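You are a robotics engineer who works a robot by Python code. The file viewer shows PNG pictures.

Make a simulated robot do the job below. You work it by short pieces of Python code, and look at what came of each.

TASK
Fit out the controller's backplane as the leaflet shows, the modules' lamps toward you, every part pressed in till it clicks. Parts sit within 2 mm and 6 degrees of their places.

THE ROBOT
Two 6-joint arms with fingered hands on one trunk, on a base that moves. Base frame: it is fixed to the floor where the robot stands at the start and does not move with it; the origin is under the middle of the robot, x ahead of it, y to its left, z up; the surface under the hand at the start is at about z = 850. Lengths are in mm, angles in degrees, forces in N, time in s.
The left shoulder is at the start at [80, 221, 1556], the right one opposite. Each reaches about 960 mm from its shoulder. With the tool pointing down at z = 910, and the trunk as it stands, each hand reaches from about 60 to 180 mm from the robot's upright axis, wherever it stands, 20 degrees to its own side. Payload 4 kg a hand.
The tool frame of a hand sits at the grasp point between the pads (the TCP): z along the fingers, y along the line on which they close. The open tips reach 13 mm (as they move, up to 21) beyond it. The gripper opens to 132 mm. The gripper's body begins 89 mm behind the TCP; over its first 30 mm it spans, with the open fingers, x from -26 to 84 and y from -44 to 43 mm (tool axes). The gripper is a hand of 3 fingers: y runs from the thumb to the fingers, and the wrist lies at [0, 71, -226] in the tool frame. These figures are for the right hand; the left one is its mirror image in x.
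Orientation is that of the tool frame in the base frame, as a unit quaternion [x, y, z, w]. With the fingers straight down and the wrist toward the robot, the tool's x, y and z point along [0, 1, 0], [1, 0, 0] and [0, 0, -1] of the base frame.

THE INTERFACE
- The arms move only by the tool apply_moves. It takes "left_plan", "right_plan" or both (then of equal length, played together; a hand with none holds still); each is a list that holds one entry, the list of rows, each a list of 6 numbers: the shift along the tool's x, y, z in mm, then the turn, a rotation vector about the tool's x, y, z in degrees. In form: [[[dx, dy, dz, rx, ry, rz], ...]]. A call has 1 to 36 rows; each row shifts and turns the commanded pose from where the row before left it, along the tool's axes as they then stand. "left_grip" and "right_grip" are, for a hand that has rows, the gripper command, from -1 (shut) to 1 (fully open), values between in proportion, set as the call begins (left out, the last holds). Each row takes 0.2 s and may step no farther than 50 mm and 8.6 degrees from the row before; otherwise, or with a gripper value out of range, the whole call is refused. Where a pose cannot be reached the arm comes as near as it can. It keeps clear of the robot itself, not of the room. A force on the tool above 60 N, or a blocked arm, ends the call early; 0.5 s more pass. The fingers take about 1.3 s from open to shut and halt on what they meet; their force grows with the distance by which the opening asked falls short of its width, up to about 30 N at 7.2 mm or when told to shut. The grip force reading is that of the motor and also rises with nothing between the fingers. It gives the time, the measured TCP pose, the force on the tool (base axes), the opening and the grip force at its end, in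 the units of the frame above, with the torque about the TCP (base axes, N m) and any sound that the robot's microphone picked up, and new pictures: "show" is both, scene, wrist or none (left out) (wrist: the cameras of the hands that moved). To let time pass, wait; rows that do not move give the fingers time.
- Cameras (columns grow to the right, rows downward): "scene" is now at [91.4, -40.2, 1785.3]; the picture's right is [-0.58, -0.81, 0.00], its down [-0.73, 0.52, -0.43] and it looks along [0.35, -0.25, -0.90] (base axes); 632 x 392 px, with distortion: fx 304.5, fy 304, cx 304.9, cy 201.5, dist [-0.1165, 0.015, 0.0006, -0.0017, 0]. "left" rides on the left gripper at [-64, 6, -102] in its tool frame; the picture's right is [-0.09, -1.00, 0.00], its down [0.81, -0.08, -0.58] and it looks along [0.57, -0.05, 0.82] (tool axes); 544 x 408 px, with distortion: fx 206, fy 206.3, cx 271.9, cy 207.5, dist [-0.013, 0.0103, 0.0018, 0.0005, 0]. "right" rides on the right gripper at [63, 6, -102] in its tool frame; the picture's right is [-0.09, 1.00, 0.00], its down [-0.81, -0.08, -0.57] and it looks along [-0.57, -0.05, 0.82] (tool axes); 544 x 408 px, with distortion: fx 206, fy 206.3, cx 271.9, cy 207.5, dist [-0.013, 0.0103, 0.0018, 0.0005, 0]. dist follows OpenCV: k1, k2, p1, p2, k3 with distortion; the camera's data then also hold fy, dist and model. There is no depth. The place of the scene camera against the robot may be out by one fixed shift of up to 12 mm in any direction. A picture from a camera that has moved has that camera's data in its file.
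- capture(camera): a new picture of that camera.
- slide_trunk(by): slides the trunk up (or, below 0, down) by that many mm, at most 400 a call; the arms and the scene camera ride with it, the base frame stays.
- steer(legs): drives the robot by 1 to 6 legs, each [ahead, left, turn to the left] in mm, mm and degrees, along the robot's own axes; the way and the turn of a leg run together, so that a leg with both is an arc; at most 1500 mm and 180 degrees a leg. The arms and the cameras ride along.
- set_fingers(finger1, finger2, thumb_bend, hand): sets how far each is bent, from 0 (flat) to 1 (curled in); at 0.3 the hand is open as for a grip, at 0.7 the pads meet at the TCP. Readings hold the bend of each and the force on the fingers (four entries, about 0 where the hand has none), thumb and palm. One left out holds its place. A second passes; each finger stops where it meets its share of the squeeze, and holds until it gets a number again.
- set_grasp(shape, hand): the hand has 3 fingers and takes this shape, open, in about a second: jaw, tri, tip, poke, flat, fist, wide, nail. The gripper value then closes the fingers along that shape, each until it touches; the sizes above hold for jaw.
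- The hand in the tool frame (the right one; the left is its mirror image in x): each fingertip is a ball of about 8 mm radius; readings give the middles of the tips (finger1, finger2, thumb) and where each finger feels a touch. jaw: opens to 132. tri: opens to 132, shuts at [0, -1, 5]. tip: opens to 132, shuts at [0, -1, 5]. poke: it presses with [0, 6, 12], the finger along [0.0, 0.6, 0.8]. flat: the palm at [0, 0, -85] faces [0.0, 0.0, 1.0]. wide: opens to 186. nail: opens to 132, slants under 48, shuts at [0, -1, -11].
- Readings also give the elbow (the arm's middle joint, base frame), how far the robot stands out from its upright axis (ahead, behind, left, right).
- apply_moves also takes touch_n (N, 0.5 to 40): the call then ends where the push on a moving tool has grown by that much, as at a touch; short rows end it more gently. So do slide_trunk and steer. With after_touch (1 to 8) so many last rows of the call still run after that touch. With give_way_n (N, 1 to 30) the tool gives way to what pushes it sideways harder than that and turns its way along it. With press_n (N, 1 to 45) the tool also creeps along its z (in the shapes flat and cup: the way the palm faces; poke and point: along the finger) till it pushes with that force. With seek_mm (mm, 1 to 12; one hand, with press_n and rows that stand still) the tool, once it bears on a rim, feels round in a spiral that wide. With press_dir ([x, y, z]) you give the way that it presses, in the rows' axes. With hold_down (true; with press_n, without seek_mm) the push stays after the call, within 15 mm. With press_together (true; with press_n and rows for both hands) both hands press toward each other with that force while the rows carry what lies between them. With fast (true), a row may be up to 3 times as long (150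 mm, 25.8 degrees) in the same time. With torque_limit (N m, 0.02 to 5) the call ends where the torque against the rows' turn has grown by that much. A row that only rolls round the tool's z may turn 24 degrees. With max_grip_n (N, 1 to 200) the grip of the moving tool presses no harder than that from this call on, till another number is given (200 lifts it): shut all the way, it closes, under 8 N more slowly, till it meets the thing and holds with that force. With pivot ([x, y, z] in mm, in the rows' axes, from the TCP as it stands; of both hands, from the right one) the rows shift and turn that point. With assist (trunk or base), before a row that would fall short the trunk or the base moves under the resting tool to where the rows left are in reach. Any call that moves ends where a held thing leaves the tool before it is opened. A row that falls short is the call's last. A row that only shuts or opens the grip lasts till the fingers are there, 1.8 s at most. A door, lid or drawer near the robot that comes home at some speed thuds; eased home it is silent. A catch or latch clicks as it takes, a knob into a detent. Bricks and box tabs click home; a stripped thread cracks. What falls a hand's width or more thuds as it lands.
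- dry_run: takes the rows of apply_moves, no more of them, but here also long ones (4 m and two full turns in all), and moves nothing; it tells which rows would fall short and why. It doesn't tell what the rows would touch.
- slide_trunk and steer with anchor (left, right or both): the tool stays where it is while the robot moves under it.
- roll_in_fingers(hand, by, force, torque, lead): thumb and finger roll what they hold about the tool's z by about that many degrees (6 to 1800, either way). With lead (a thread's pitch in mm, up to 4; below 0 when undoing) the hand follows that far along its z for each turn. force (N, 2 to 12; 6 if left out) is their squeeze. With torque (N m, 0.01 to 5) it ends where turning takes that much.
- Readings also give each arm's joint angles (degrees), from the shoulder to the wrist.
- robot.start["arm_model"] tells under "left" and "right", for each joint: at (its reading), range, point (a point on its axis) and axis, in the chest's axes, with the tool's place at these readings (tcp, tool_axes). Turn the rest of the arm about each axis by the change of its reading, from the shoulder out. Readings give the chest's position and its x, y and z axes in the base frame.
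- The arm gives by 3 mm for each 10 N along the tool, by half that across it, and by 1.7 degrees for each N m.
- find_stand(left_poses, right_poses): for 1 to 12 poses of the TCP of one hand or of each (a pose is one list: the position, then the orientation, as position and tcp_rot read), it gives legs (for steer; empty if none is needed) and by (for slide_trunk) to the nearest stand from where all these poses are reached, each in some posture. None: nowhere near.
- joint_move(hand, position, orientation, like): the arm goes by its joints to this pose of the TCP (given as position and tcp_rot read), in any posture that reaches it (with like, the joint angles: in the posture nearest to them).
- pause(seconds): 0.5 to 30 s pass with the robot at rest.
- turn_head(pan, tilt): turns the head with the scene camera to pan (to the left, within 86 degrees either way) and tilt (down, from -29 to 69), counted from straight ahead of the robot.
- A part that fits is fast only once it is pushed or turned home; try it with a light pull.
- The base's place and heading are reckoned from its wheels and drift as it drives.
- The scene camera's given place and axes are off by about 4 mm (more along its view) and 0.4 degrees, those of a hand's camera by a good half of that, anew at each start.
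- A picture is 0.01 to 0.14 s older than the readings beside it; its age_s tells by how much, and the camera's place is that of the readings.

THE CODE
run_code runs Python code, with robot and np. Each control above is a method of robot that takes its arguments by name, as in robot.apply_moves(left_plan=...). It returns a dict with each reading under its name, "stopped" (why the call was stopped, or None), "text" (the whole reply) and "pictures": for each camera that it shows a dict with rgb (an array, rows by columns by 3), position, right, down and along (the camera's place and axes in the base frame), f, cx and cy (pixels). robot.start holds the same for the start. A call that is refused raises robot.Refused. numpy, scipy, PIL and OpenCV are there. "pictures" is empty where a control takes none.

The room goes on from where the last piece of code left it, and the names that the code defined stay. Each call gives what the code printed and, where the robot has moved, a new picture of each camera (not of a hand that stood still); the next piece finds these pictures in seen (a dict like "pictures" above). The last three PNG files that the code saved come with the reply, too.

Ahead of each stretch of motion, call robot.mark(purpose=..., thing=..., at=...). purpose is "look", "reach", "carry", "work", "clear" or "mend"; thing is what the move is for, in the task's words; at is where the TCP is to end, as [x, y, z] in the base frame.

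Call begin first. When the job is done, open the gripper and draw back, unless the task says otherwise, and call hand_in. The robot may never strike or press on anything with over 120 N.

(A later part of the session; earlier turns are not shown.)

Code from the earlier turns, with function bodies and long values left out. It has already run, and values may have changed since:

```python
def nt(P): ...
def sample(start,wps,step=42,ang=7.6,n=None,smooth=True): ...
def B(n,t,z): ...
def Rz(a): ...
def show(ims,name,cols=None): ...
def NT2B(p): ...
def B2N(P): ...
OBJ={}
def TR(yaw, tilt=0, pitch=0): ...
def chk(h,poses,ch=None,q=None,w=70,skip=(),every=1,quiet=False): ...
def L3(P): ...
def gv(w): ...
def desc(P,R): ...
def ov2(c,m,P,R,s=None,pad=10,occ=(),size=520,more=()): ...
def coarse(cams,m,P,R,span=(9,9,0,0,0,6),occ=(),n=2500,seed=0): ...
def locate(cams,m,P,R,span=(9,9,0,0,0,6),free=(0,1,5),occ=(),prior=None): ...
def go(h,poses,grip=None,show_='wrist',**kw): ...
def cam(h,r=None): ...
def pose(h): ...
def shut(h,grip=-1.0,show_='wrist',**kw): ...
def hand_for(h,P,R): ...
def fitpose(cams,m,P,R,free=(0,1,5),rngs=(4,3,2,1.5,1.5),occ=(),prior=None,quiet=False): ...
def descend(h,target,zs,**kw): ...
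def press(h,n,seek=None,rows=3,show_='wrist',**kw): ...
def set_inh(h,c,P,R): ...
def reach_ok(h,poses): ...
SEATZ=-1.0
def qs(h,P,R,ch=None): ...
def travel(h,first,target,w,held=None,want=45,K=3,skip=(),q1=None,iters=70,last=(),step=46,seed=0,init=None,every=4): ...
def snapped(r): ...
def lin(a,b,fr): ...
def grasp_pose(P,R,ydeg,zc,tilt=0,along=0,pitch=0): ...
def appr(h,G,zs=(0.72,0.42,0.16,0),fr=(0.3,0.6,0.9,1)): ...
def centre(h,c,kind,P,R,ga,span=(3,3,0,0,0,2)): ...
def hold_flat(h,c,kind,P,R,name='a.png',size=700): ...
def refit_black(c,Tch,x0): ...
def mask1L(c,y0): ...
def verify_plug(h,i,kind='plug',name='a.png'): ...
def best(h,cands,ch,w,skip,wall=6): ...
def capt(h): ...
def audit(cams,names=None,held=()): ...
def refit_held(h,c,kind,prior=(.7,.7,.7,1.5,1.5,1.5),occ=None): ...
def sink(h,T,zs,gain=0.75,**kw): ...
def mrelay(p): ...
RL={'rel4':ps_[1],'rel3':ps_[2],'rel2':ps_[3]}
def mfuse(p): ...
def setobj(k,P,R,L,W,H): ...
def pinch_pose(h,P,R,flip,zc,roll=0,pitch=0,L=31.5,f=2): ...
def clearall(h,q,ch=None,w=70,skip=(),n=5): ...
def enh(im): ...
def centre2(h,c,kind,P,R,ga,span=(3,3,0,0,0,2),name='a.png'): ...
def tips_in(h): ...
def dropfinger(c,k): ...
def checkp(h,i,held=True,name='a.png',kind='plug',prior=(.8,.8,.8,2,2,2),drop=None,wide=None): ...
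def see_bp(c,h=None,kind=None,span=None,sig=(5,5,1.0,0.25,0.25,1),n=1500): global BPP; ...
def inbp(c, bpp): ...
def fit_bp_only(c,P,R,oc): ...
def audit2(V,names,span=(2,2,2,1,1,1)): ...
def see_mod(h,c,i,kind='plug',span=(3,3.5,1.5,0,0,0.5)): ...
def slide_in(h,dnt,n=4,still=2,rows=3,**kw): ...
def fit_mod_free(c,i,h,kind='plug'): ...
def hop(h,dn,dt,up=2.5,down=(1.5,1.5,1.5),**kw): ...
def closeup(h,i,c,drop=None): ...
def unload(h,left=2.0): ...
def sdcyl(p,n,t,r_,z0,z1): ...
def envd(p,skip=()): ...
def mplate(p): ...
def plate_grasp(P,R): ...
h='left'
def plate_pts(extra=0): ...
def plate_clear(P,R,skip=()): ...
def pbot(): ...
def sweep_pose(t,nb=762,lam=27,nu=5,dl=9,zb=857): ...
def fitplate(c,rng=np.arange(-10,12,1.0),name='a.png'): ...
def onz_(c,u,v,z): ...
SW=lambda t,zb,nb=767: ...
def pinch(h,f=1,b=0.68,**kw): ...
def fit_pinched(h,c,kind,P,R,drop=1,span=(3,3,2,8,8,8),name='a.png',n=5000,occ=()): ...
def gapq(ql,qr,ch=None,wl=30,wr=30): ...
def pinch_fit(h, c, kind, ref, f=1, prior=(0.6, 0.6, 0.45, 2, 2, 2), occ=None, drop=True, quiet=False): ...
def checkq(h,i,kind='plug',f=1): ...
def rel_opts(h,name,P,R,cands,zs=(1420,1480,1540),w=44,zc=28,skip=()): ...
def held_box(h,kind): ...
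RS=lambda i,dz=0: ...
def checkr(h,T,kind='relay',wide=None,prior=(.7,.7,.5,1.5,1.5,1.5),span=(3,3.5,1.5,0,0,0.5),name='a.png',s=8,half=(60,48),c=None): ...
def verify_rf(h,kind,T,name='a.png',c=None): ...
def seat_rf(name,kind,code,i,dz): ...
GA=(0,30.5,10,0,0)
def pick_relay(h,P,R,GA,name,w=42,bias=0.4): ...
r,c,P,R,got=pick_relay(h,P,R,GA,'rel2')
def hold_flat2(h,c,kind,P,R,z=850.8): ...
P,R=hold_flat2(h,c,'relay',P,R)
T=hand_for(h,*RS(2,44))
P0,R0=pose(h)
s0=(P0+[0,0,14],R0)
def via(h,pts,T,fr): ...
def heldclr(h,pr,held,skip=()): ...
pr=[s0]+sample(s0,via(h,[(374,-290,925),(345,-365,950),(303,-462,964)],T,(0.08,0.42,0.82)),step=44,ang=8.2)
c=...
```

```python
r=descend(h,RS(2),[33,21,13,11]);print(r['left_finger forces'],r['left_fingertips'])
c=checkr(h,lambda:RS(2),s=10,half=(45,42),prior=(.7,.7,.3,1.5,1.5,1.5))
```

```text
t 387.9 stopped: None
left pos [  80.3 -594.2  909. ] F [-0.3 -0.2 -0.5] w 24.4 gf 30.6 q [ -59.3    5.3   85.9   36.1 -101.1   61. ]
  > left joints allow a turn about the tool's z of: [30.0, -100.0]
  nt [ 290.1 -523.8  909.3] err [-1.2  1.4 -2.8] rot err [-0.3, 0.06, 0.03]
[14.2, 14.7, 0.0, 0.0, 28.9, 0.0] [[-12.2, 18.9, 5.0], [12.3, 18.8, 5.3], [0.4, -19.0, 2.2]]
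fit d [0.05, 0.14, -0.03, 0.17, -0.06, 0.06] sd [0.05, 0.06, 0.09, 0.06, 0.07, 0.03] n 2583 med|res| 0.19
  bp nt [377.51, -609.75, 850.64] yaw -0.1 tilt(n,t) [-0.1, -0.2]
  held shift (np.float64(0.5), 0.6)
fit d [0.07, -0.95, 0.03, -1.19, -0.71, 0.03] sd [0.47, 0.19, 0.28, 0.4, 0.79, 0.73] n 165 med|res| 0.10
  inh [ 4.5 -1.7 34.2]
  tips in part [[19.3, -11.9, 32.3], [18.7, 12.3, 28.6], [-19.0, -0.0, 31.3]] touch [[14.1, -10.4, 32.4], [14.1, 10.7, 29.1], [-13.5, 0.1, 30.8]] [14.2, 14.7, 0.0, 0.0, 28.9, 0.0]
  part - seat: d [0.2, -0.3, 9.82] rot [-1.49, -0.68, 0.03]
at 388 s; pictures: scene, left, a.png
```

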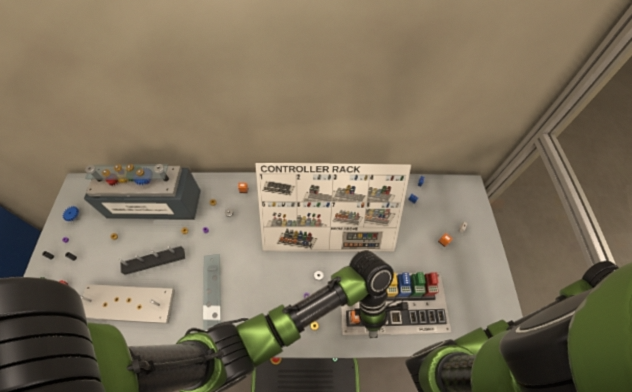

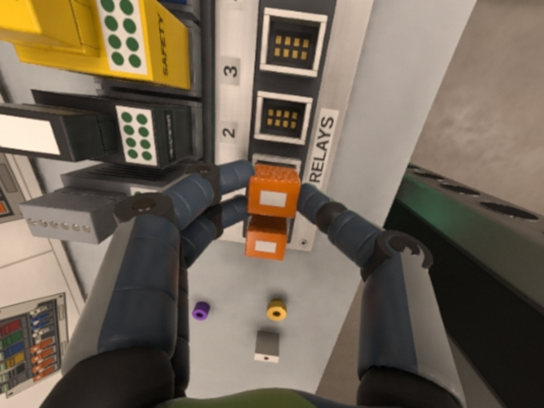

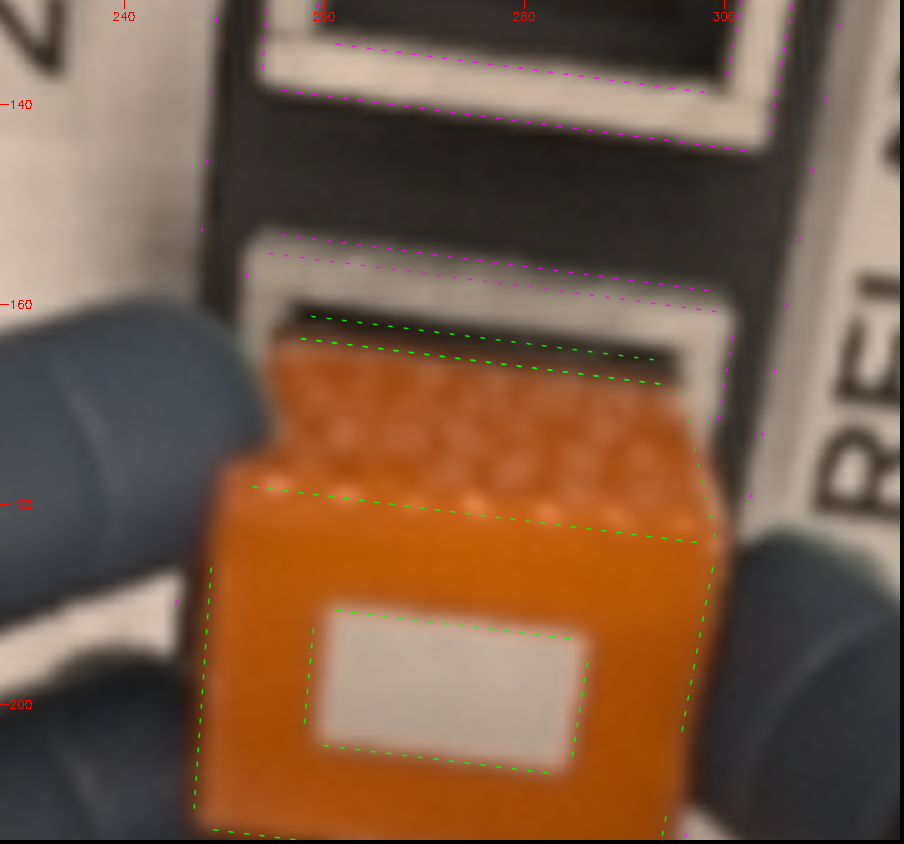

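```python
def straight(h,dn,dt,dz,step=1.5,**kw):
    P,R=pose(h);d=NT2B(np.array([dn,dt,0.]));n=int(np.ceil(dz/step))
    ps=([(P+d*0.7,R),(P+d-[0,0,0.4],R)] if np.hypot(dn,dt)>0.45 else [])+[(P+d-[0,0,dz*(i+1)/n],R) for i in range(n)]
    r=go(h,ps,touch_n=5,**kw);print('  F nt',B2N(np.array(r[h+'_force'])),r[h+'_wrist_torque'],r[h+'_fingertips'],r[h+'_finger forces']);return r
r=straight(h,0,0,10)
c=checkr(h,lambda:RS(2),s=10,half=(45,42),prior=(.7,.7,.3,.7,1.5,1.5))
```

```text
t 389.9 stopped: stopped in row 7 (left hand): the force on the tool changed by as much as was asked; the commanded pose now lies on the row's line, as far along as the tool got
left pos [  80.3 -593.6  904. ] F [ 1.3  0.5 -1.1] w 24.8 gf 29.4 q [ -59.4    5.4   84.7   36.  -100.3   60.5]
  > left joints allow a turn about the tool's z of: [30.0, -100.0]
  > stopped in row 7 (left hand): the force on the tool changed by as much as was asked; the commanded pose now lies on the row's line, as far along as the tool got
  nt [ 290.9 -524.5  904.1] err [ 0.8 -0.7  4.9] rot err [-0.03, -0.01, 0.06]
  F nt [ 1.   0.9 -1.1] [0.04, -0.01, 0.02] [[-12.2, 18.9, 5.0], [12.3, 18.8, 5.3], [0.4, -19.8, 2.4]] [14.5, 16.0, 0.0, 0.1, 30.0, 0.0]
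fit d [0.02, -0.03, 0.05, -0.05, -0.04, 0.0] sd [0.05, 0.05, 0.09, 0.05, 0.07, 0.03] n 2643 med|res| 0.16
  bp nt [378.45, -610.19, 851.41] yaw -0.0 tilt(n,t) [-0.0, 0.0]
  held shift (np.float64(-0.5), 0.6)
fit d [-0.06, 0.14, -0.03, 0.78, -0.26, 0.04] sd [0.55, 0.15, 0.28, 0.33, 0.88, 0.7] n 164 med|res| 0.20
  inh [ 5.2 -2.3 33.9]
  tips in part [[20.0, -12.2, 32.2], [19.5, 12.0, 28.1], [-19.0, -0.3, 31.0]] touch [[14.9, -11.0, 30.9], [14.8, 9.9, 29.0], [-13.1, -0.5, 30.5]] [14.5, 16.0, 0.0, 0.1, 30.0, 0.0]
  part - seat: d [-0.57, 0.01, 4.4] rot [-0.53, -0.97, 0.1]
at 390 s; pictures: scene, left, a.png
```

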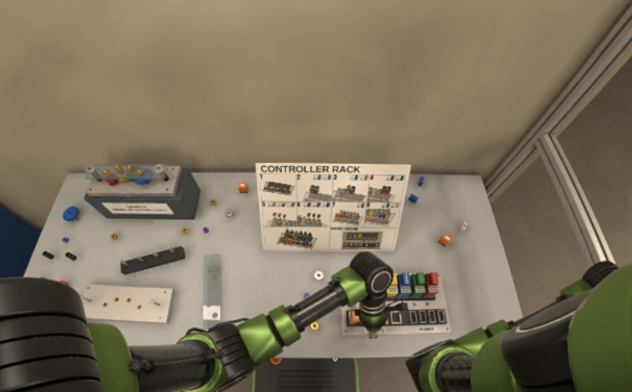

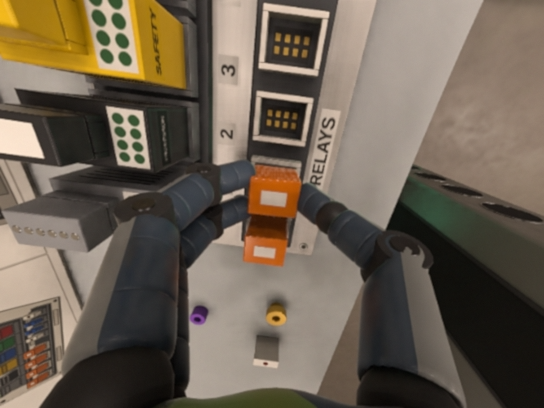

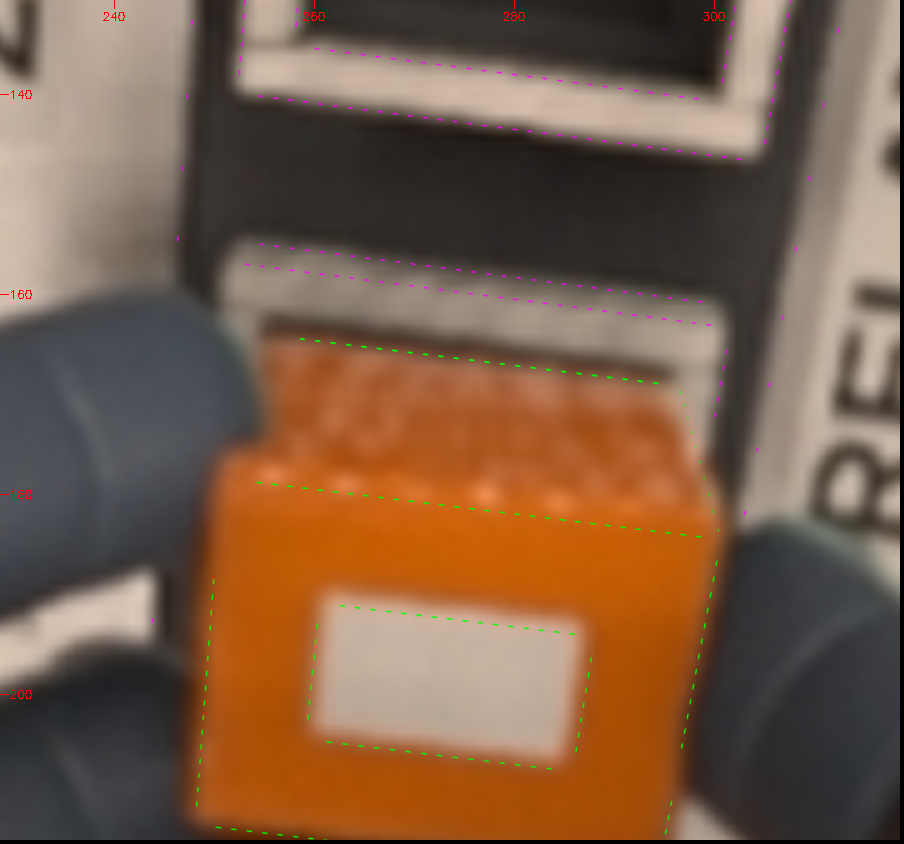

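```python
def finish(h,kind,T,thing,w,n=22):
    global r
    robot.mark(purpose='work',thing=thing,at=L3(hand_for(h,*T())[0]))
    r=press(h,n,rows=7);ok=snapped(r);print(ok,r[h+'_finger forces'],r[h+'_fingertips'])
    if not ok: return False
    unload(h)
    robot.mark(purpose='clear',thing=thing,at=L3(pose(h)[0]+[0,0,40]))
    r=shut(h,gv(w));verify_rf(h,kind,T);return True
ok=finish(h,'relay',lambda:RS(2),'orange relay',39)
```

```text
t 391.6 stopped: None
left pos [  80.7 -594.5  897.6] F [ 2.2  4.5 18.4] w 25.7 gf 30.4 q [-59.3   5.7  83.1  36.  -99.2  59.5]
  > left joints allow a turn about the tool's z of: [50.0, -100.0]
  > heard: snap
  moved [-0.2 -0.1 -6.3] T [0.06, 0.08, 0.03] [('left_mean force', [1.52, 2.85, 13.55]), ('right_mean force', [0.19, -0.12, 0.19])]
True [17.2, 17.5, 0.0, 0.1, 34.3, 0.0] [[-12.2, 18.9, 5.0], [12.0, 19.5, 3.5], [0.0, -19.2, 2.7]]
t 392.3 stopped: None
left pos [  80.7 -594.1  898.1] F [-0.7 -0.3  3.6] w 25.6 gf 30.0 q [-59.3   5.4  83.7  36.  -99.4  59.8]
  > left joints allow a turn about the tool's z of: [40.0, -100.0]
  nt [ 291.  -524.2  898.1] err [ 0.2 -0.6 -7.2] rot err [0.15, 0.07, 0.02]
  F nt [-0.5 -0.5  3.6]
t 393.6 stopped: None
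left pos [  80.5 -592.8  896.4] F [0.2 0.6 0.1] w 37.7 gf 0.0 q [-59.2   5.4  83.5  35.9 -99.3  59.6]
  > left joints allow a turn about the tool's z of: [40.0, -100.0]
  tips [[-12.7, 27.9, 6.4], [12.2, 27.2, 5.1], [0.1, -27.7, 3.7]] ff [0.0, 0.0, 0.0, 0.0, 0.1, 0.0] T [-0.02, -0.01, 0.0] nt [ 290.2 -523.1  896.5]
fit d [0.03, -0.01, 0.05, -0.0, -0.08, 0.0] sd [0.05, 0.05, 0.08, 0.05, 0.07, 0.03] n 2655 med|res| 0.13
  bp nt [377.69, -610.19, 851.4] yaw -0.1 tilt(n,t) [-0.1, 0.0]
fit d [-0.06, -0.2, 0.16, 0.58, -0.13, 0.02] sd [0.23, 0.26, 0.59, 0.45, 0.39, 0.49] n 129 med|res| 0.19
  against seat [-0.1 -0.2  0.7] [ 0.6 -0.1  0. ]
at 394 s; pictures: scene, left, a.png
```

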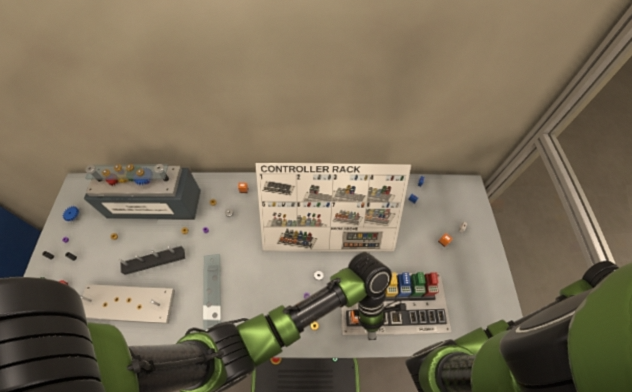

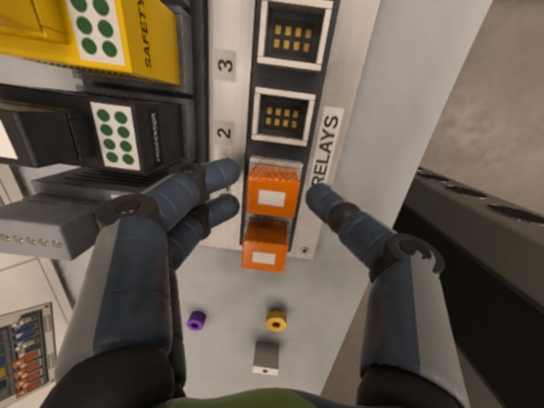

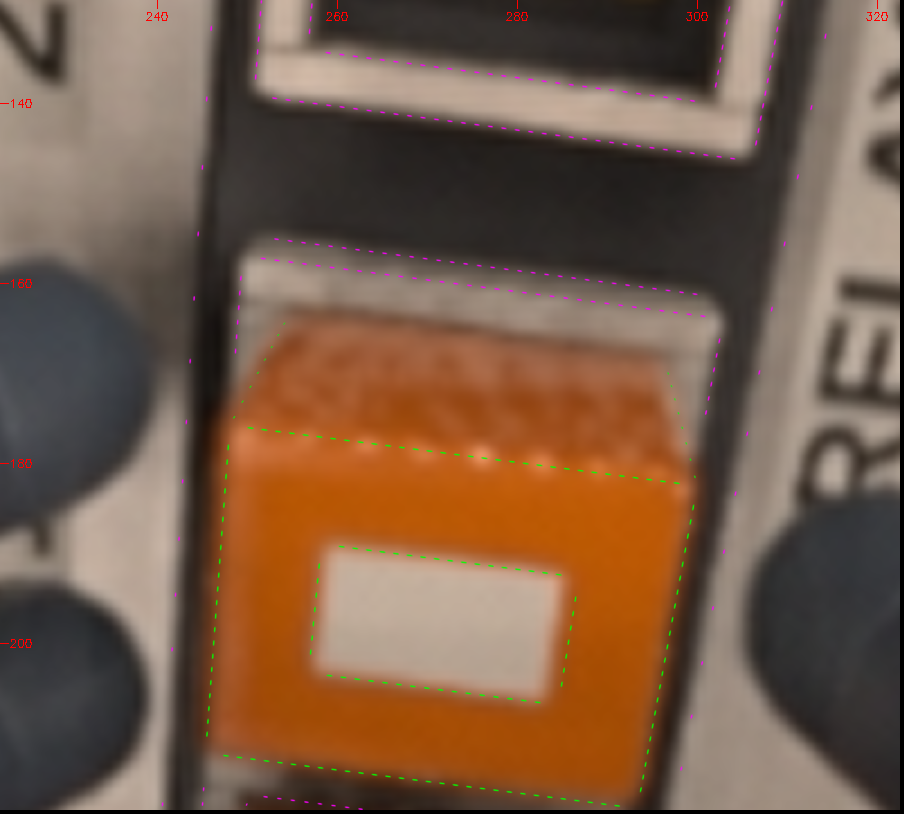

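```python
seat_rf('r2','relay','r',2,SEATZ)
GA=(0,29.5,12,0,0)
G=grasp_pose(*RL['rel1'],*GA);Gp=(G[0]+[0,0,42],G[1]);P0,R0=pose(h)
s0=(P0+[0,0,22],R0)
pr=travel(h,[s0,(P0+[0,0,42],R0)],Gp,w=42,want=38,K=4,iters=90,every=1);print(reach_ok(h,pr),clearall(h,qs(h,*G)[0],w=42,skip=('rel1',)))
```

```text
path cost 375 clear [22, 29, 41, 62, 86, 99, 99, 99, 99, 99, 82, 66, 54, 51, 53, 60, 60, 59, 57, 55, 52, 47, 38, 38, 43, 36, 25, 22]
0 [ 290.4 -523.4  941. ] [ -58.8    5.3   90.9   37.1 -105.3   63.9] e0.0 24 finger-grey
1 [ 309.9 -548.5  971.3] [ -57.9    8.7   91.5   38.7 -105.4   67.9] e0.0 33 finger-pblack
2 [ 330.1 -569.6 1004.7] [ -56.7   11.8   92.6   40.4 -105.6   72. ] e0.0 50 finger-pblack
3 [ 354.3 -585.1 1038.5] [ -55.1   14.8   93.8   41.7 -105.7   75.7] e0.0 82 finger-pblack
4 [ 386.1 -590.3 1068.7] [ -52.4   17.2   95.3   42.4 -105.6   78.4] e0.0 112 finger-pyellow
5 [ 424.3 -581.4 1089. ] [ -48.8   18.4   96.8   42.  -105.4   79.3] e0.0 133 finger-pyellow
6 [ 462.7 -563.3 1102. ] [ -44.9   18.7   98.3   40.8 -104.9   78.9] e0.0 118 finger-board
7 [ 498.9 -540.1 1113. ] [ -41.2   18.6  100.2   39.  -104.4   77.9] e0.0 93 finger-board
8 [ 532.8 -514.6 1126.3] [ -37.8   18.4  102.4   36.8 -103.9   76.8] e0.0 71 finger-board
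9 [ 563.7 -488.5 1144.7] [ -34.8   18.3  105.2   34.2 -103.3   75.9] e0.0 56 finger-board
10 [ 591.6 -461.2 1165.9] [ -31.8   18.4  108.    31.9 -102.8   75. ] e0.0 50 finger-board
11 [ 616.9 -430.6 1185.7] [ -28.1   18.4  110.5   31.1 -102.5   73.8] e0.0 56 finger-board
12 [ 640.1 -395.2 1199. ] [ -23.2   18.5  111.9   32.5 -102.4   72. ] e0.0 60 finger-board
13 [ 660.  -355.6 1200.9] [ -17.1   18.2  111.7   36.5 -102.3   69.3] e0.0 59 finger-board
14 [ 675.8 -314.5 1196.6] [ -10.2   18.   110.1   42.5 -102.4   66.4] e0.0 58 finger-board
15 [ 688.5 -272.8 1187.6] [  -3.2   17.9  107.3   49.  -102.4   63.4] e0.0 55 finger-board
16 [ 699.4 -231.6 1175.2] [   3.4   18.1  103.2   55.2 -102.    60.7] e0.0 52 finger-board
17 [ 710.1 -192.4 1157.3] [   8.9   18.8   97.6   60.1 -101.    58.6] e0.0 47 finger-board
18 [ 722.2 -160.  1129.8] [ 12.6  20.2  90.5  62.2 -99.1  57.8] e0.0 37 finger-board
19 [ 733.7 -139.1 1092.5] [ 13.9  22.1  82.5  61.1 -96.3  58.3] e0.0 37 finger-board
20 [ 741.2 -128.5 1050.2] [ 13.6  24.4  74.1  57.9 -93.   59.7] e0.0 45 finger-board
21 [ 743.1 -124.5 1006.1] [ 12.1  26.9  65.4  53.3 -89.3  61.6] e0.0 34 cam-wall
22 [ 738.7 -124.3  964. ] [ 10.1  29.6  56.6  47.8 -85.5  63.9] e0.0 24 cam-wall
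23 [ 728.  -125.5  926.2] [  7.7  32.3  47.8  42.  -81.7  66.4] e0.0 22 cam-wall
worst (21.9, 'cam-wall', 23) max e 0.0 min margin 4
rows 24
True ['finger-table 18', 'cam-wall 22', 'finger-board 55', 'wrist-sample 61', 'finger-nut1 63']
at 394 s; pictures: scene
```

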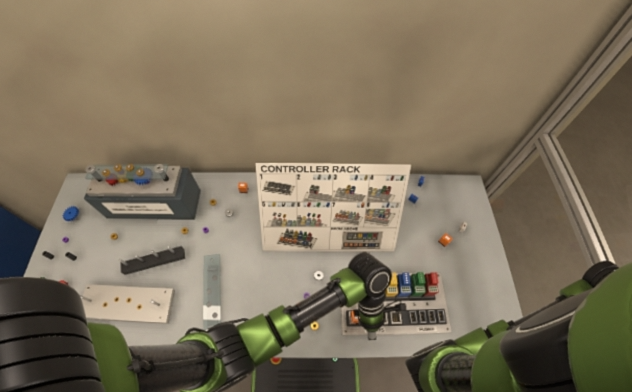

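```python
way=[(B(294,-505,945),TR(4,10)),(B(325,-400,965),TR(25,10)),(B(400,-250,965),TR(55,11)),(B(500,-130,958),TR(76,12)),(B(620,-102,948),TR(85,12)),Gp]
pr=[s0]+sample(s0,way,step=46,ang=8.2)
chk(h,pr,w=42,every=1);print(len(pr),reach_ok(h,pr))
```

```text
0 [ 290.2 -523.1  918.5] [ -58.8    5.5   86.9   36.4 -102.5   61.5] e0.0 9 finger-r2
1 [ 296.1 -496.3  948.8] [ -54.2    2.4   94.9   41.  -107.3   65.7] e0.0 23 finger-grey
2 [ 306.3 -457.4  959.4] [ -49.3   -3.   102.6   41.7 -107.    69.8] e0.0 38 finger-grey
3 [ 319.6 -415.   964.6] [ -43.    -7.9  108.4   42.  -106.7   71.6] e0.0 66 finger-r1
4 [ 335.1 -374.5  965. ] [ -35.6  -11.8  112.    41.9 -105.9   71.9] e0.0 85 finger-purple2
5 [ 353.2 -333.8  965. ] [ -27.2  -14.6  114.4   41.9 -105.7   71. ] e0.0 90 finger-purple2
6 [ 373.5 -293.9  965. ] [ -18.2  -15.9  115.4   41.8 -106.1   69.9] e0.0 92 finger-purple2
7 [ 396.4 -255.4  965. ] [  -9.4  -15.8  115.3   41.9 -106.5   69.1] e0.0 108 finger-board
8 [ 420.2 -217.4  964.4] [  -1.4  -14.2  113.8   41.8 -107.6   67.6] e0.0 89 finger-board
9 [ 444.4 -179.7  962.6] [   5.7  -11.7  111.3   41.8 -108.3   66.3] e0.0 81 finger-board
10 [ 473.8 -146.2  960. ] [  11.    -7.9  107.4   41.9 -107.6   66.5] e0.0 74 finger-board
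11 [ 513.  -125.3  957.1] [  13.    -2.8  101.6   42.1 -104.7   68.7] e0.0 54 finger-board
12 [ 556.  -113.3  954.1] [  13.1    3.3   94.4   41.9 -101.8   70.1] e0.0 39 finger-board
13 [ 599.8 -104.8  950.3] [ 12.8   9.5  86.1  41.7 -97.9  71.4] e0.0 36 finger-board
14 [ 644.  -101.5  944.5] [ 11.9  16.3  75.9  41.5 -93.7  71. ] e0.0 48 finger-board
15 [ 687.1 -110.1  936.1] [ 10.   23.7  63.5  41.5 -88.6  69.3] e0.0 45 finger-rel1
16 [ 728.  -125.5  926.2] [  7.7  32.3  47.8  42.  -81.7  66.4] e0.0 22 cam-wall
worst (9.3, 'finger-r2', 0) max e 0.0 min margin 2
17 True
at 394 s; pictures: scene
```

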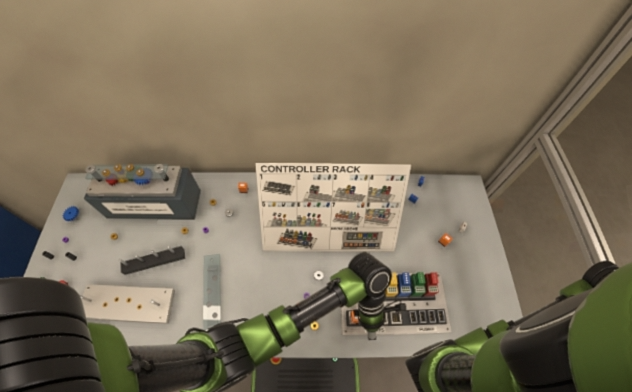

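```python
robot.mark(purpose='reach',thing='orange relay',at=L3(G[0]))
WAY1=way
r=go(h,pr,grip=42)
c=cam(h,r);P,R=locate([c],'relay',*RL['rel1'],span=(5,5,0,0,0,6))
show([ov2(c,'relay',P,R,pad=30,size=700)],'a.png')
```

```text
t 397.6 stopped: None
left pos [ 633.3 -382.7  926.9] F [-0.1 -0.2 -0.1] w 41.8 gf 0.0 q [  7.8  30.9  51.1  41.9 -82.9  67.3]
  > left joints allow a turn about the tool's z of: [70.0, -90.0]
  nt [ 729.6 -126.4  927.7] err [ 1.6 -0.9  1.5] rot err [0.05, -0.06, -0.12]
fit d [0.24, -0.26, 0.93] sd [0.16, 0.16, 1.29] n 121 med|res| 0.27
   nt [727.0, -126.34, 850.8] yaw 85.8 tilt(n,t) [0.0, 0.0]
at 398 s; pictures: scene, left, a.png
```

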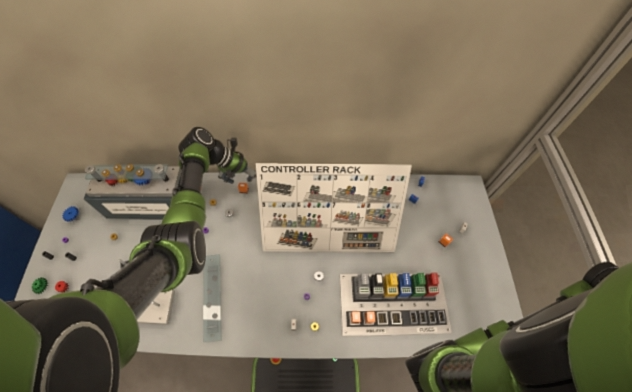

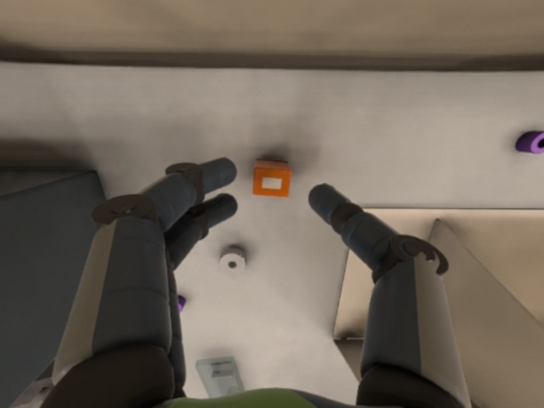

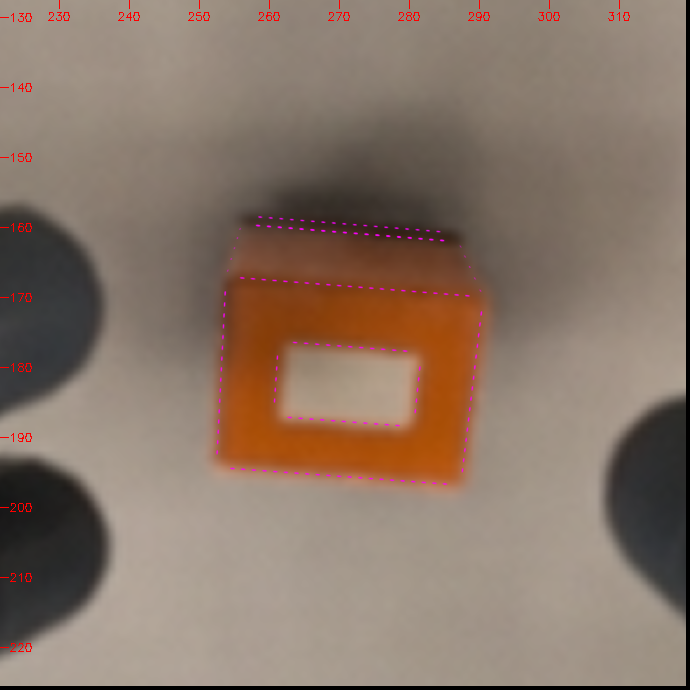

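```python
r,c,P,R,got=pick_relay(h,P,R,GA,'rel1',bias=0.2);print(got)
if got: P,R=hold_flat2(h,c,'relay',P,R)
```

```text
worst (22.8, 'cam-wall', 0) max e 0.0 min margin 25
t 398.9 stopped: None
left pos [ 631.1 -379.1  884.2] F [ 0.   1.  -0.4] w 41.8 gf 0.1 q [  7.9  33.7  38.5  43.2 -75.5  60.7]
  > left joints allow a turn about the tool's z of: [20.0, -90.0]
  nt [ 725.5 -124.   884.3] err [-0.6  1.2  0.1] rot err [0.04, -0.16, 0.04]
fit d [-0.06, 0.16, -0.04, 0.2] sd [0.11, 0.18, 0.57, 0.71] n 176 med|res| 0.25
   nt [727.01, -125.76, 850.76] yaw 85.0 tilt(n,t) [0.0, 0.0]
   left e [-0.8 -0.6  0.3] rot [0.2 0.2 0.8]
t 400.5 stopped: None
left pos [ 630.9 -379.   884.1] F [0.  0.3 0. ] w 23.7 gf 20.7 q [  7.9  33.7  38.5  43.2 -75.5  60.7]
  > left joints allow a turn about the tool's z of: [20.0, -90.0]
  tips [[-11.9, 18.3, 6.6], [11.6, 19.5, 5.2], [0.0, -19.0, 2.9]] ff [11.1, 10.3, 0.0, 0.1, 21.7, 0.0] T [0.01, 0.01, 0.0] nt [ 725.2 -124.   884.2]
[[-10.7, 13.8, 4.8], [9.3, 14.6, 5.6], [-0.7, -12.5, 3.0]]
fit d [0.04, -0.03, 0.4, 0.07, 0.03, -0.57] sd [0.49, 0.19, 0.59, 0.32, 0.76, 0.63] n 172 med|res| 0.13
   nt [727.73, -123.85, 852.07] yaw 81.1 tilt(n,t) [0.1, 0.0]
  inh [ 4.4  0.4 31.9]
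  tips in part [[18.7, -9.0, 28.2], [18.0, 14.3, 24.6], [-19.5, 0.3, 29.3]] touch [[14.1, -7.8, 29.7], [13.3, 11.5, 24.7], [-12.9, 0.1, 29.4]] [11.1, 10.3, 0.0, 0.1, 21.7, 0.0]
True
fit d [-0.17, 0.25, 0.07, 0.32, 0.01, -0.16] sd [0.85, 0.16, 0.28, 0.36, 1.38, 0.77] n 169 med|res| 0.20
   nt [727.3, -125.57, 850.87] yaw 81.4 tilt(n,t) [-0.1, 2.5]
  inh [ 4.9 -1.4 33. ]
  tips in part [[19.2, -9.6, 30.2], [18.7, 13.8, 26.8], [-19.0, -0.0, 29.7]] touch [[14.5, -8.4, 31.5], [14.0, 11.1, 26.6], [-12.5, -0.2, 30.0]] [11.1, 10.3, 0.0, 0.1, 21.7, 0.0]
at 401 s; pictures: scene, left, a.png
```

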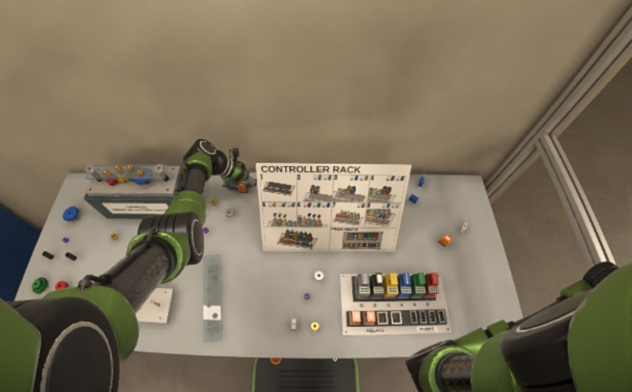

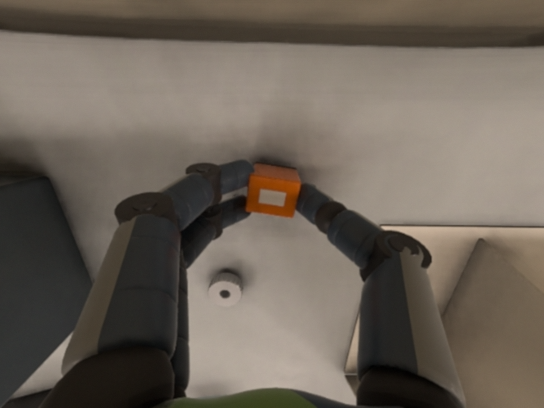

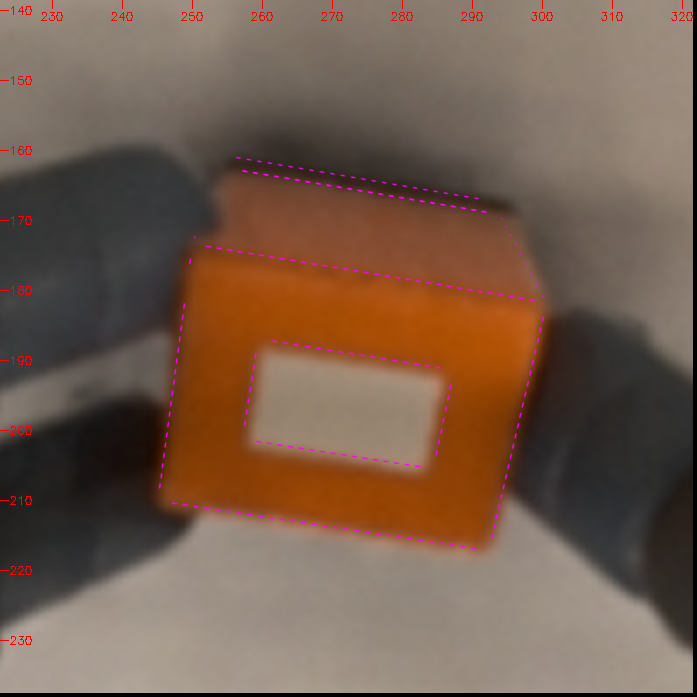

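```python
del OBJ['rel1']
T=hand_for(h,*RS(3,46));P0,R0=pose(h);print(nt(T[0]),qs(h,*T))
s0=(P0+[0,0,14],R0)
way=[(B(708,-120,925),R0),(B(620,-102,948),TR(85,12)),(B(500,-130,958),TR(76,12)),(B(400,-255,965),TR(56,12)),(B(328,-410,968),TR(27,12)),(B(298,-510,966),TR(10,12)),T]
pr=[s0]+sample(s0,way,step=44,ang=8.2)
chk(h,pr,w=26,quiet=True);heldclr(h,pr,held_box(h,'relay'))
if reach_ok(h,pr):
    robot.mark(purpose='carry',thing='orange relay',at=L3(hand_for(h,*RS(3))[0]))
    r=go(h,pr,max_grip_n=21);print(r['left_finger forces'],r['left_fingertips'],r['left_touch'])
    c=checkr(h,lambda:RS(3),wide=(2,1.5,0.3,1.5,3,6),span=(4,5,2,0,0,0.7),prior=(.7,.7,.3,1,1.5,1.5))
```

```text
[ 290.3 -563.   944.8] [array([ -60.7,    9.4,   86. ,   39.1, -100.8,   66.1])]
worst (25.1, 'cam-wall', 0) max e 0.0 min margin 2
['table 11', 'table 43', 'knob1 37', 'knob1 40', 'knob1 57', 'board 67', 'board 66', 'board 71', 'table 76', 'table 77', 'table 78', 'purple2 69', 'purple2 66', 'bpl 70', 'r1 40', 'r1 27', 'r2 23', 'r2 22']
t 404.7 stopped: None
left pos [  63.5 -633.1  945.5] F [ 0.6 -0.8 -0.9] w 23.8 gf 14.8 q [ -61.2    9.3   86.3   39.1 -100.7   66.7]
  > left joints allow a turn about the tool's z of: [30.0, -100.0]
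  nt [ 289.1 -566.   945.6] err [-1.2 -3.   0.8] rot err [0.23, 0.15, 0.11]
[9.8, 9.1, 0.0, 0.0, 19.1, 0.1] [[-11.7, 19.2, 4.8], [12.3, 19.4, 4.8], [0.1, -20.1, 3.1]] [[-11.7, 13.9, 4.5], [8.1, 14.8, 5.1], [-0.2, -14.1, 2.9]]
  inh [ 4.1 -1.4 33.4]
fit d [-0.05, 0.02, -0.17, 0.01, 0.17, 0.0] sd [0.06, 0.06, 0.13, 0.07, 0.09, 0.03] n 2490 med|res| 0.15
  bp nt [377.47, -608.97, 850.77] yaw -0.1 tilt(n,t) [0.2, -0.0]
  held shift (np.float64(0.0), 0)
fit d [0.08, -0.51, -0.0, 0.15, -0.25, -1.09] sd [0.49, 0.18, 0.29, 0.39, 0.82, 0.74] n 170 med|res| 0.24
  inh [ 3.6 -1.3 33.5]
  tips in part [[20.3, -8.3, 31.6], [18.5, 15.2, 27.4], [-19.9, 0.1, 29.9]] touch [[15.0, -8.7, 31.7], [14.3, 10.7, 27.7], [-13.9, 0.4, 30.3]] [9.8, 9.1, 0.0, 0.0, 19.1, 0.1]
  part - seat: d [-1.14, -5.44, 46.92] rot [-1.57, -0.81, -0.63]
at 405 s; pictures: scene, left, a.png
```

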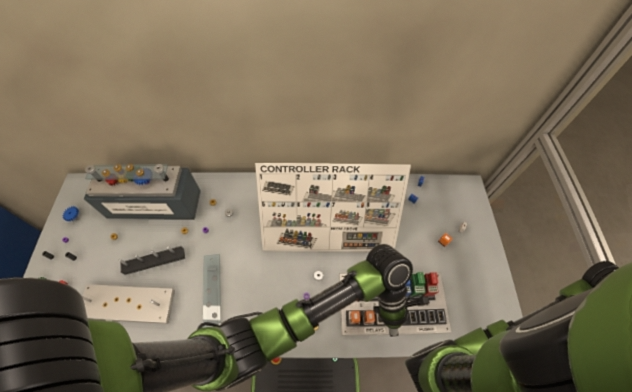

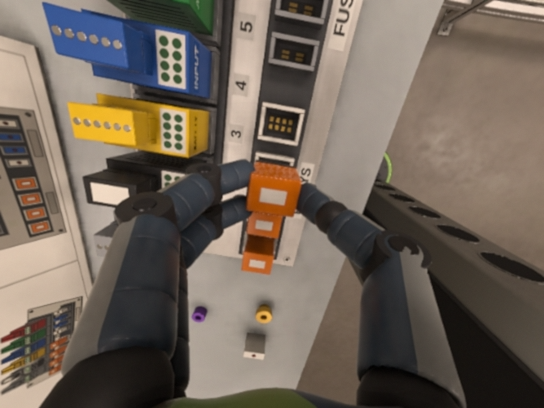

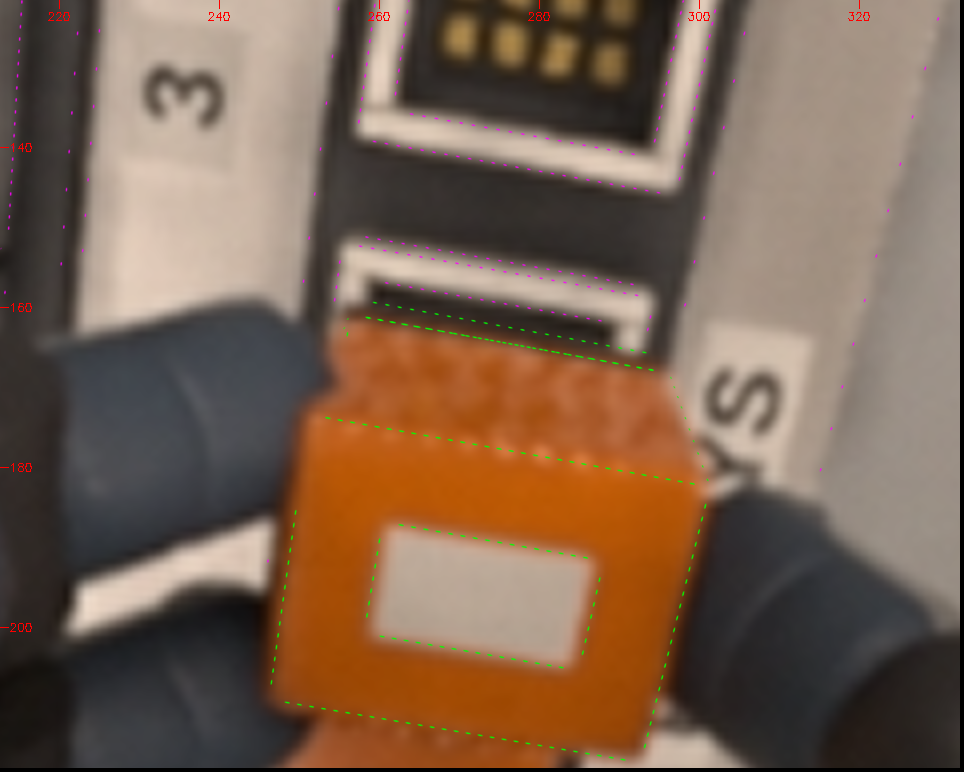

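```python
r=descend(h,RS(3),[34,22,14,12]);print(r['left_finger forces'],r['left_fingertips'],r['left_touch'])
c=checkr(h,lambda:RS(3),s=10,half=(45,42),prior=(.7,.7,.3,.7,1.5,2))
```

```text
t 406.0 stopped: None
left pos [  68.6 -628.1  910.2] F [-0.6  0.  -0.4] w 23.5 gf 14.7 q [-60.5  10.1  79.5  38.8 -97.5  63.9]
  > left joints allow a turn about the tool's z of: [40.0, -100.0]
  nt [ 291.2 -560.6  910.1] err [ 0.6  0.9 -0.6] rot err [-0.14, 0.25, -0.03]
[7.3, 6.5, 0.1, 0.1, 13.8, 0.1] [[-11.5, 18.6, 4.4], [12.3, 19.4, 4.8], [0.1, -20.3, 4.3]] [[-10.7, 12.9, 5.6], [8.0, 13.8, 5.1], [0.5, -14.6, 3.6]]
fit d [-0.04, 0.07, -0.12, 0.07, 0.13, 0.03] sd [0.05, 0.05, 0.08, 0.05, 0.06, 0.03] n 2682 med|res| 0.16
  bp nt [377.46, -609.77, 850.76] yaw -0.0 tilt(n,t) [0.1, -0.1]
  held shift (np.float64(-0.5), 0)
fit d [-0.0, -0.04, 0.06, -0.1, 0.18, 0.66] sd [0.5, 0.21, 0.28, 0.38, 0.85, 0.84] n 173 med|res| 0.20
  inh [ 3.6 -1.8 33.4]
  tips in part [[19.9, -8.3, 31.9], [19.1, 15.1, 27.4], [-19.6, 0.1, 28.6]] touch [[14.3, -8.2, 30.4], [13.8, 10.4, 27.7], [-14.0, 1.1, 29.4]] [7.3, 6.5, 0.1, 0.1, 13.8, 0.1]
  part - seat: d [0.01, 1.66, 11.46] rot [-0.3, 0.47, 0.56]
at 406 s; pictures: scene, left, a.png
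```

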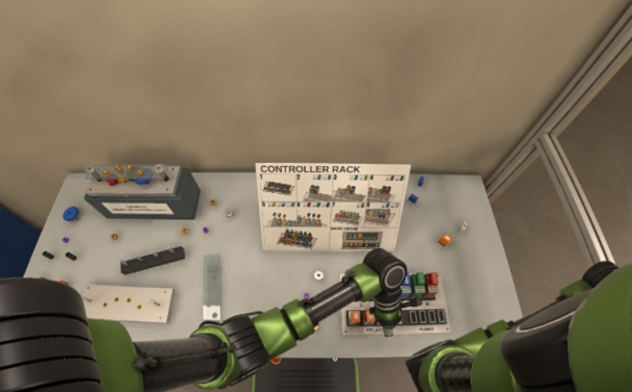

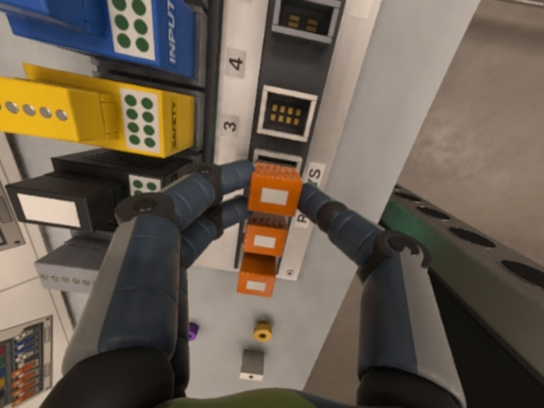

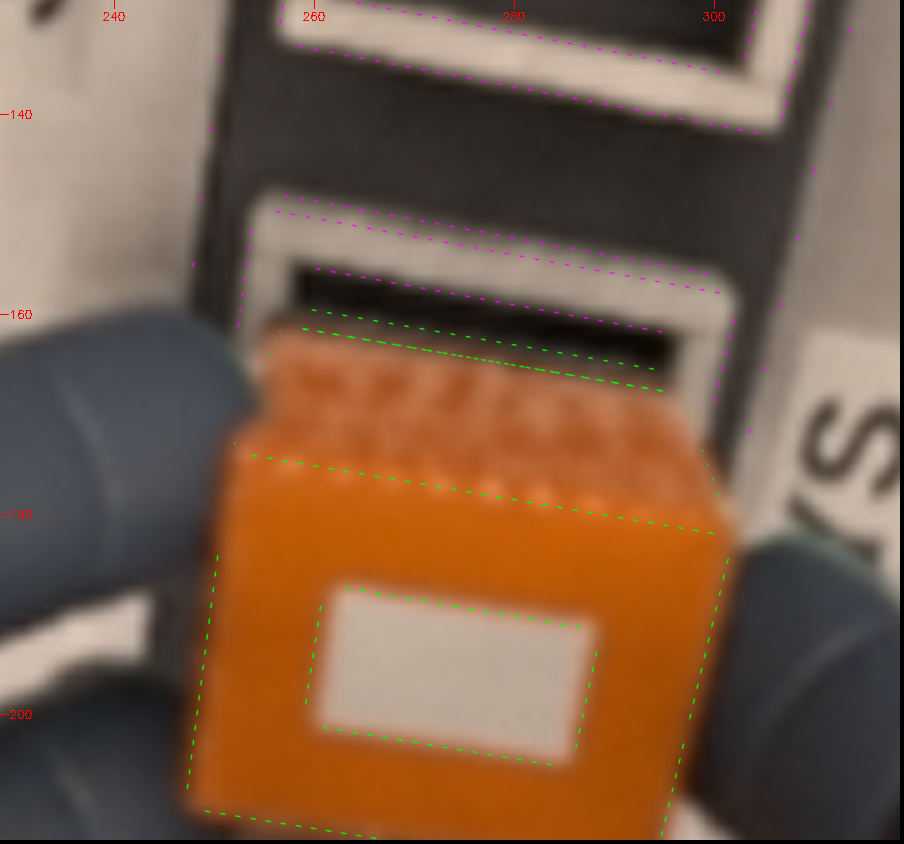

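```python
r=straight(h,-0.3,-1.35,12)
c=checkr(h,lambda:RS(3),s=10,half=(45,42),prior=(.7,.7,.3,.7,1.5,2))
```

```text
t 408.5 stopped: stopped in row 10 (left hand): the force on the tool changed by as much as was asked; the commanded pose now lies on the row's line, as far along as the tool got
left pos [  67.5 -628.7  901.1] F [-1.2  0.6  0.7] w 23.0 gf 21.0 q [-60.6  10.3  78.   38.8 -96.5  63.2]
  > left joints allow a turn about the tool's z of: [50.0, -100.0]
  > stopped in row 10 (left hand): the force on the tool changed by as much as was asked; the commanded pose now lies on the row's line, as far along as the tool got
  nt [ 291.  -561.1  902.5] err [0.1 0.9 4.3] rot err [0.02, 0.02, 0.01]
  F nt [-1.3  0.1  0.7] [-0.01, 0.04, 0.03] [[-11.5, 18.6, 4.4], [11.4, 18.3, 5.4], [0.2, -20.0, 3.1]] [10.5, 8.4, 0.1, 0.1, 19.9, 0.1]
fit d [0.02, 0.12, -0.04, 0.16, -0.01, 0.05] sd [0.05, 0.05, 0.08, 0.05, 0.06, 0.03] n 2711 med|res| 0.15
  bp nt [377.76, -609.58, 850.23] yaw -0.0 tilt(n,t) [-0.0, -0.2]
  held shift (np.float64(0.0), -0.6)
fit d [0.1, -0.3, 0.11, -0.61, 0.41, -0.75] sd [0.46, 0.15, 0.28, 0.32, 0.78, 0.68] n 171 med|res| 0.18
  inh [ 2.8 -1.7 33.7]
  tips in part [[19.6, -7.6, 32.1], [17.5, 14.8, 27.4], [-19.8, 0.7, 29.8]] touch [[13.5, -7.6, 31.4], [15.5, 10.1, 28.2], [-13.9, -0.3, 29.6]] [10.5, 8.4, 0.1, 0.1, 19.9, 0.1]
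  part - seat: d [-0.18, 0.22, 4.31] rot [-0.97, 1.04, -0.2]
at 409 s; pictures: scene, left, a.png
```

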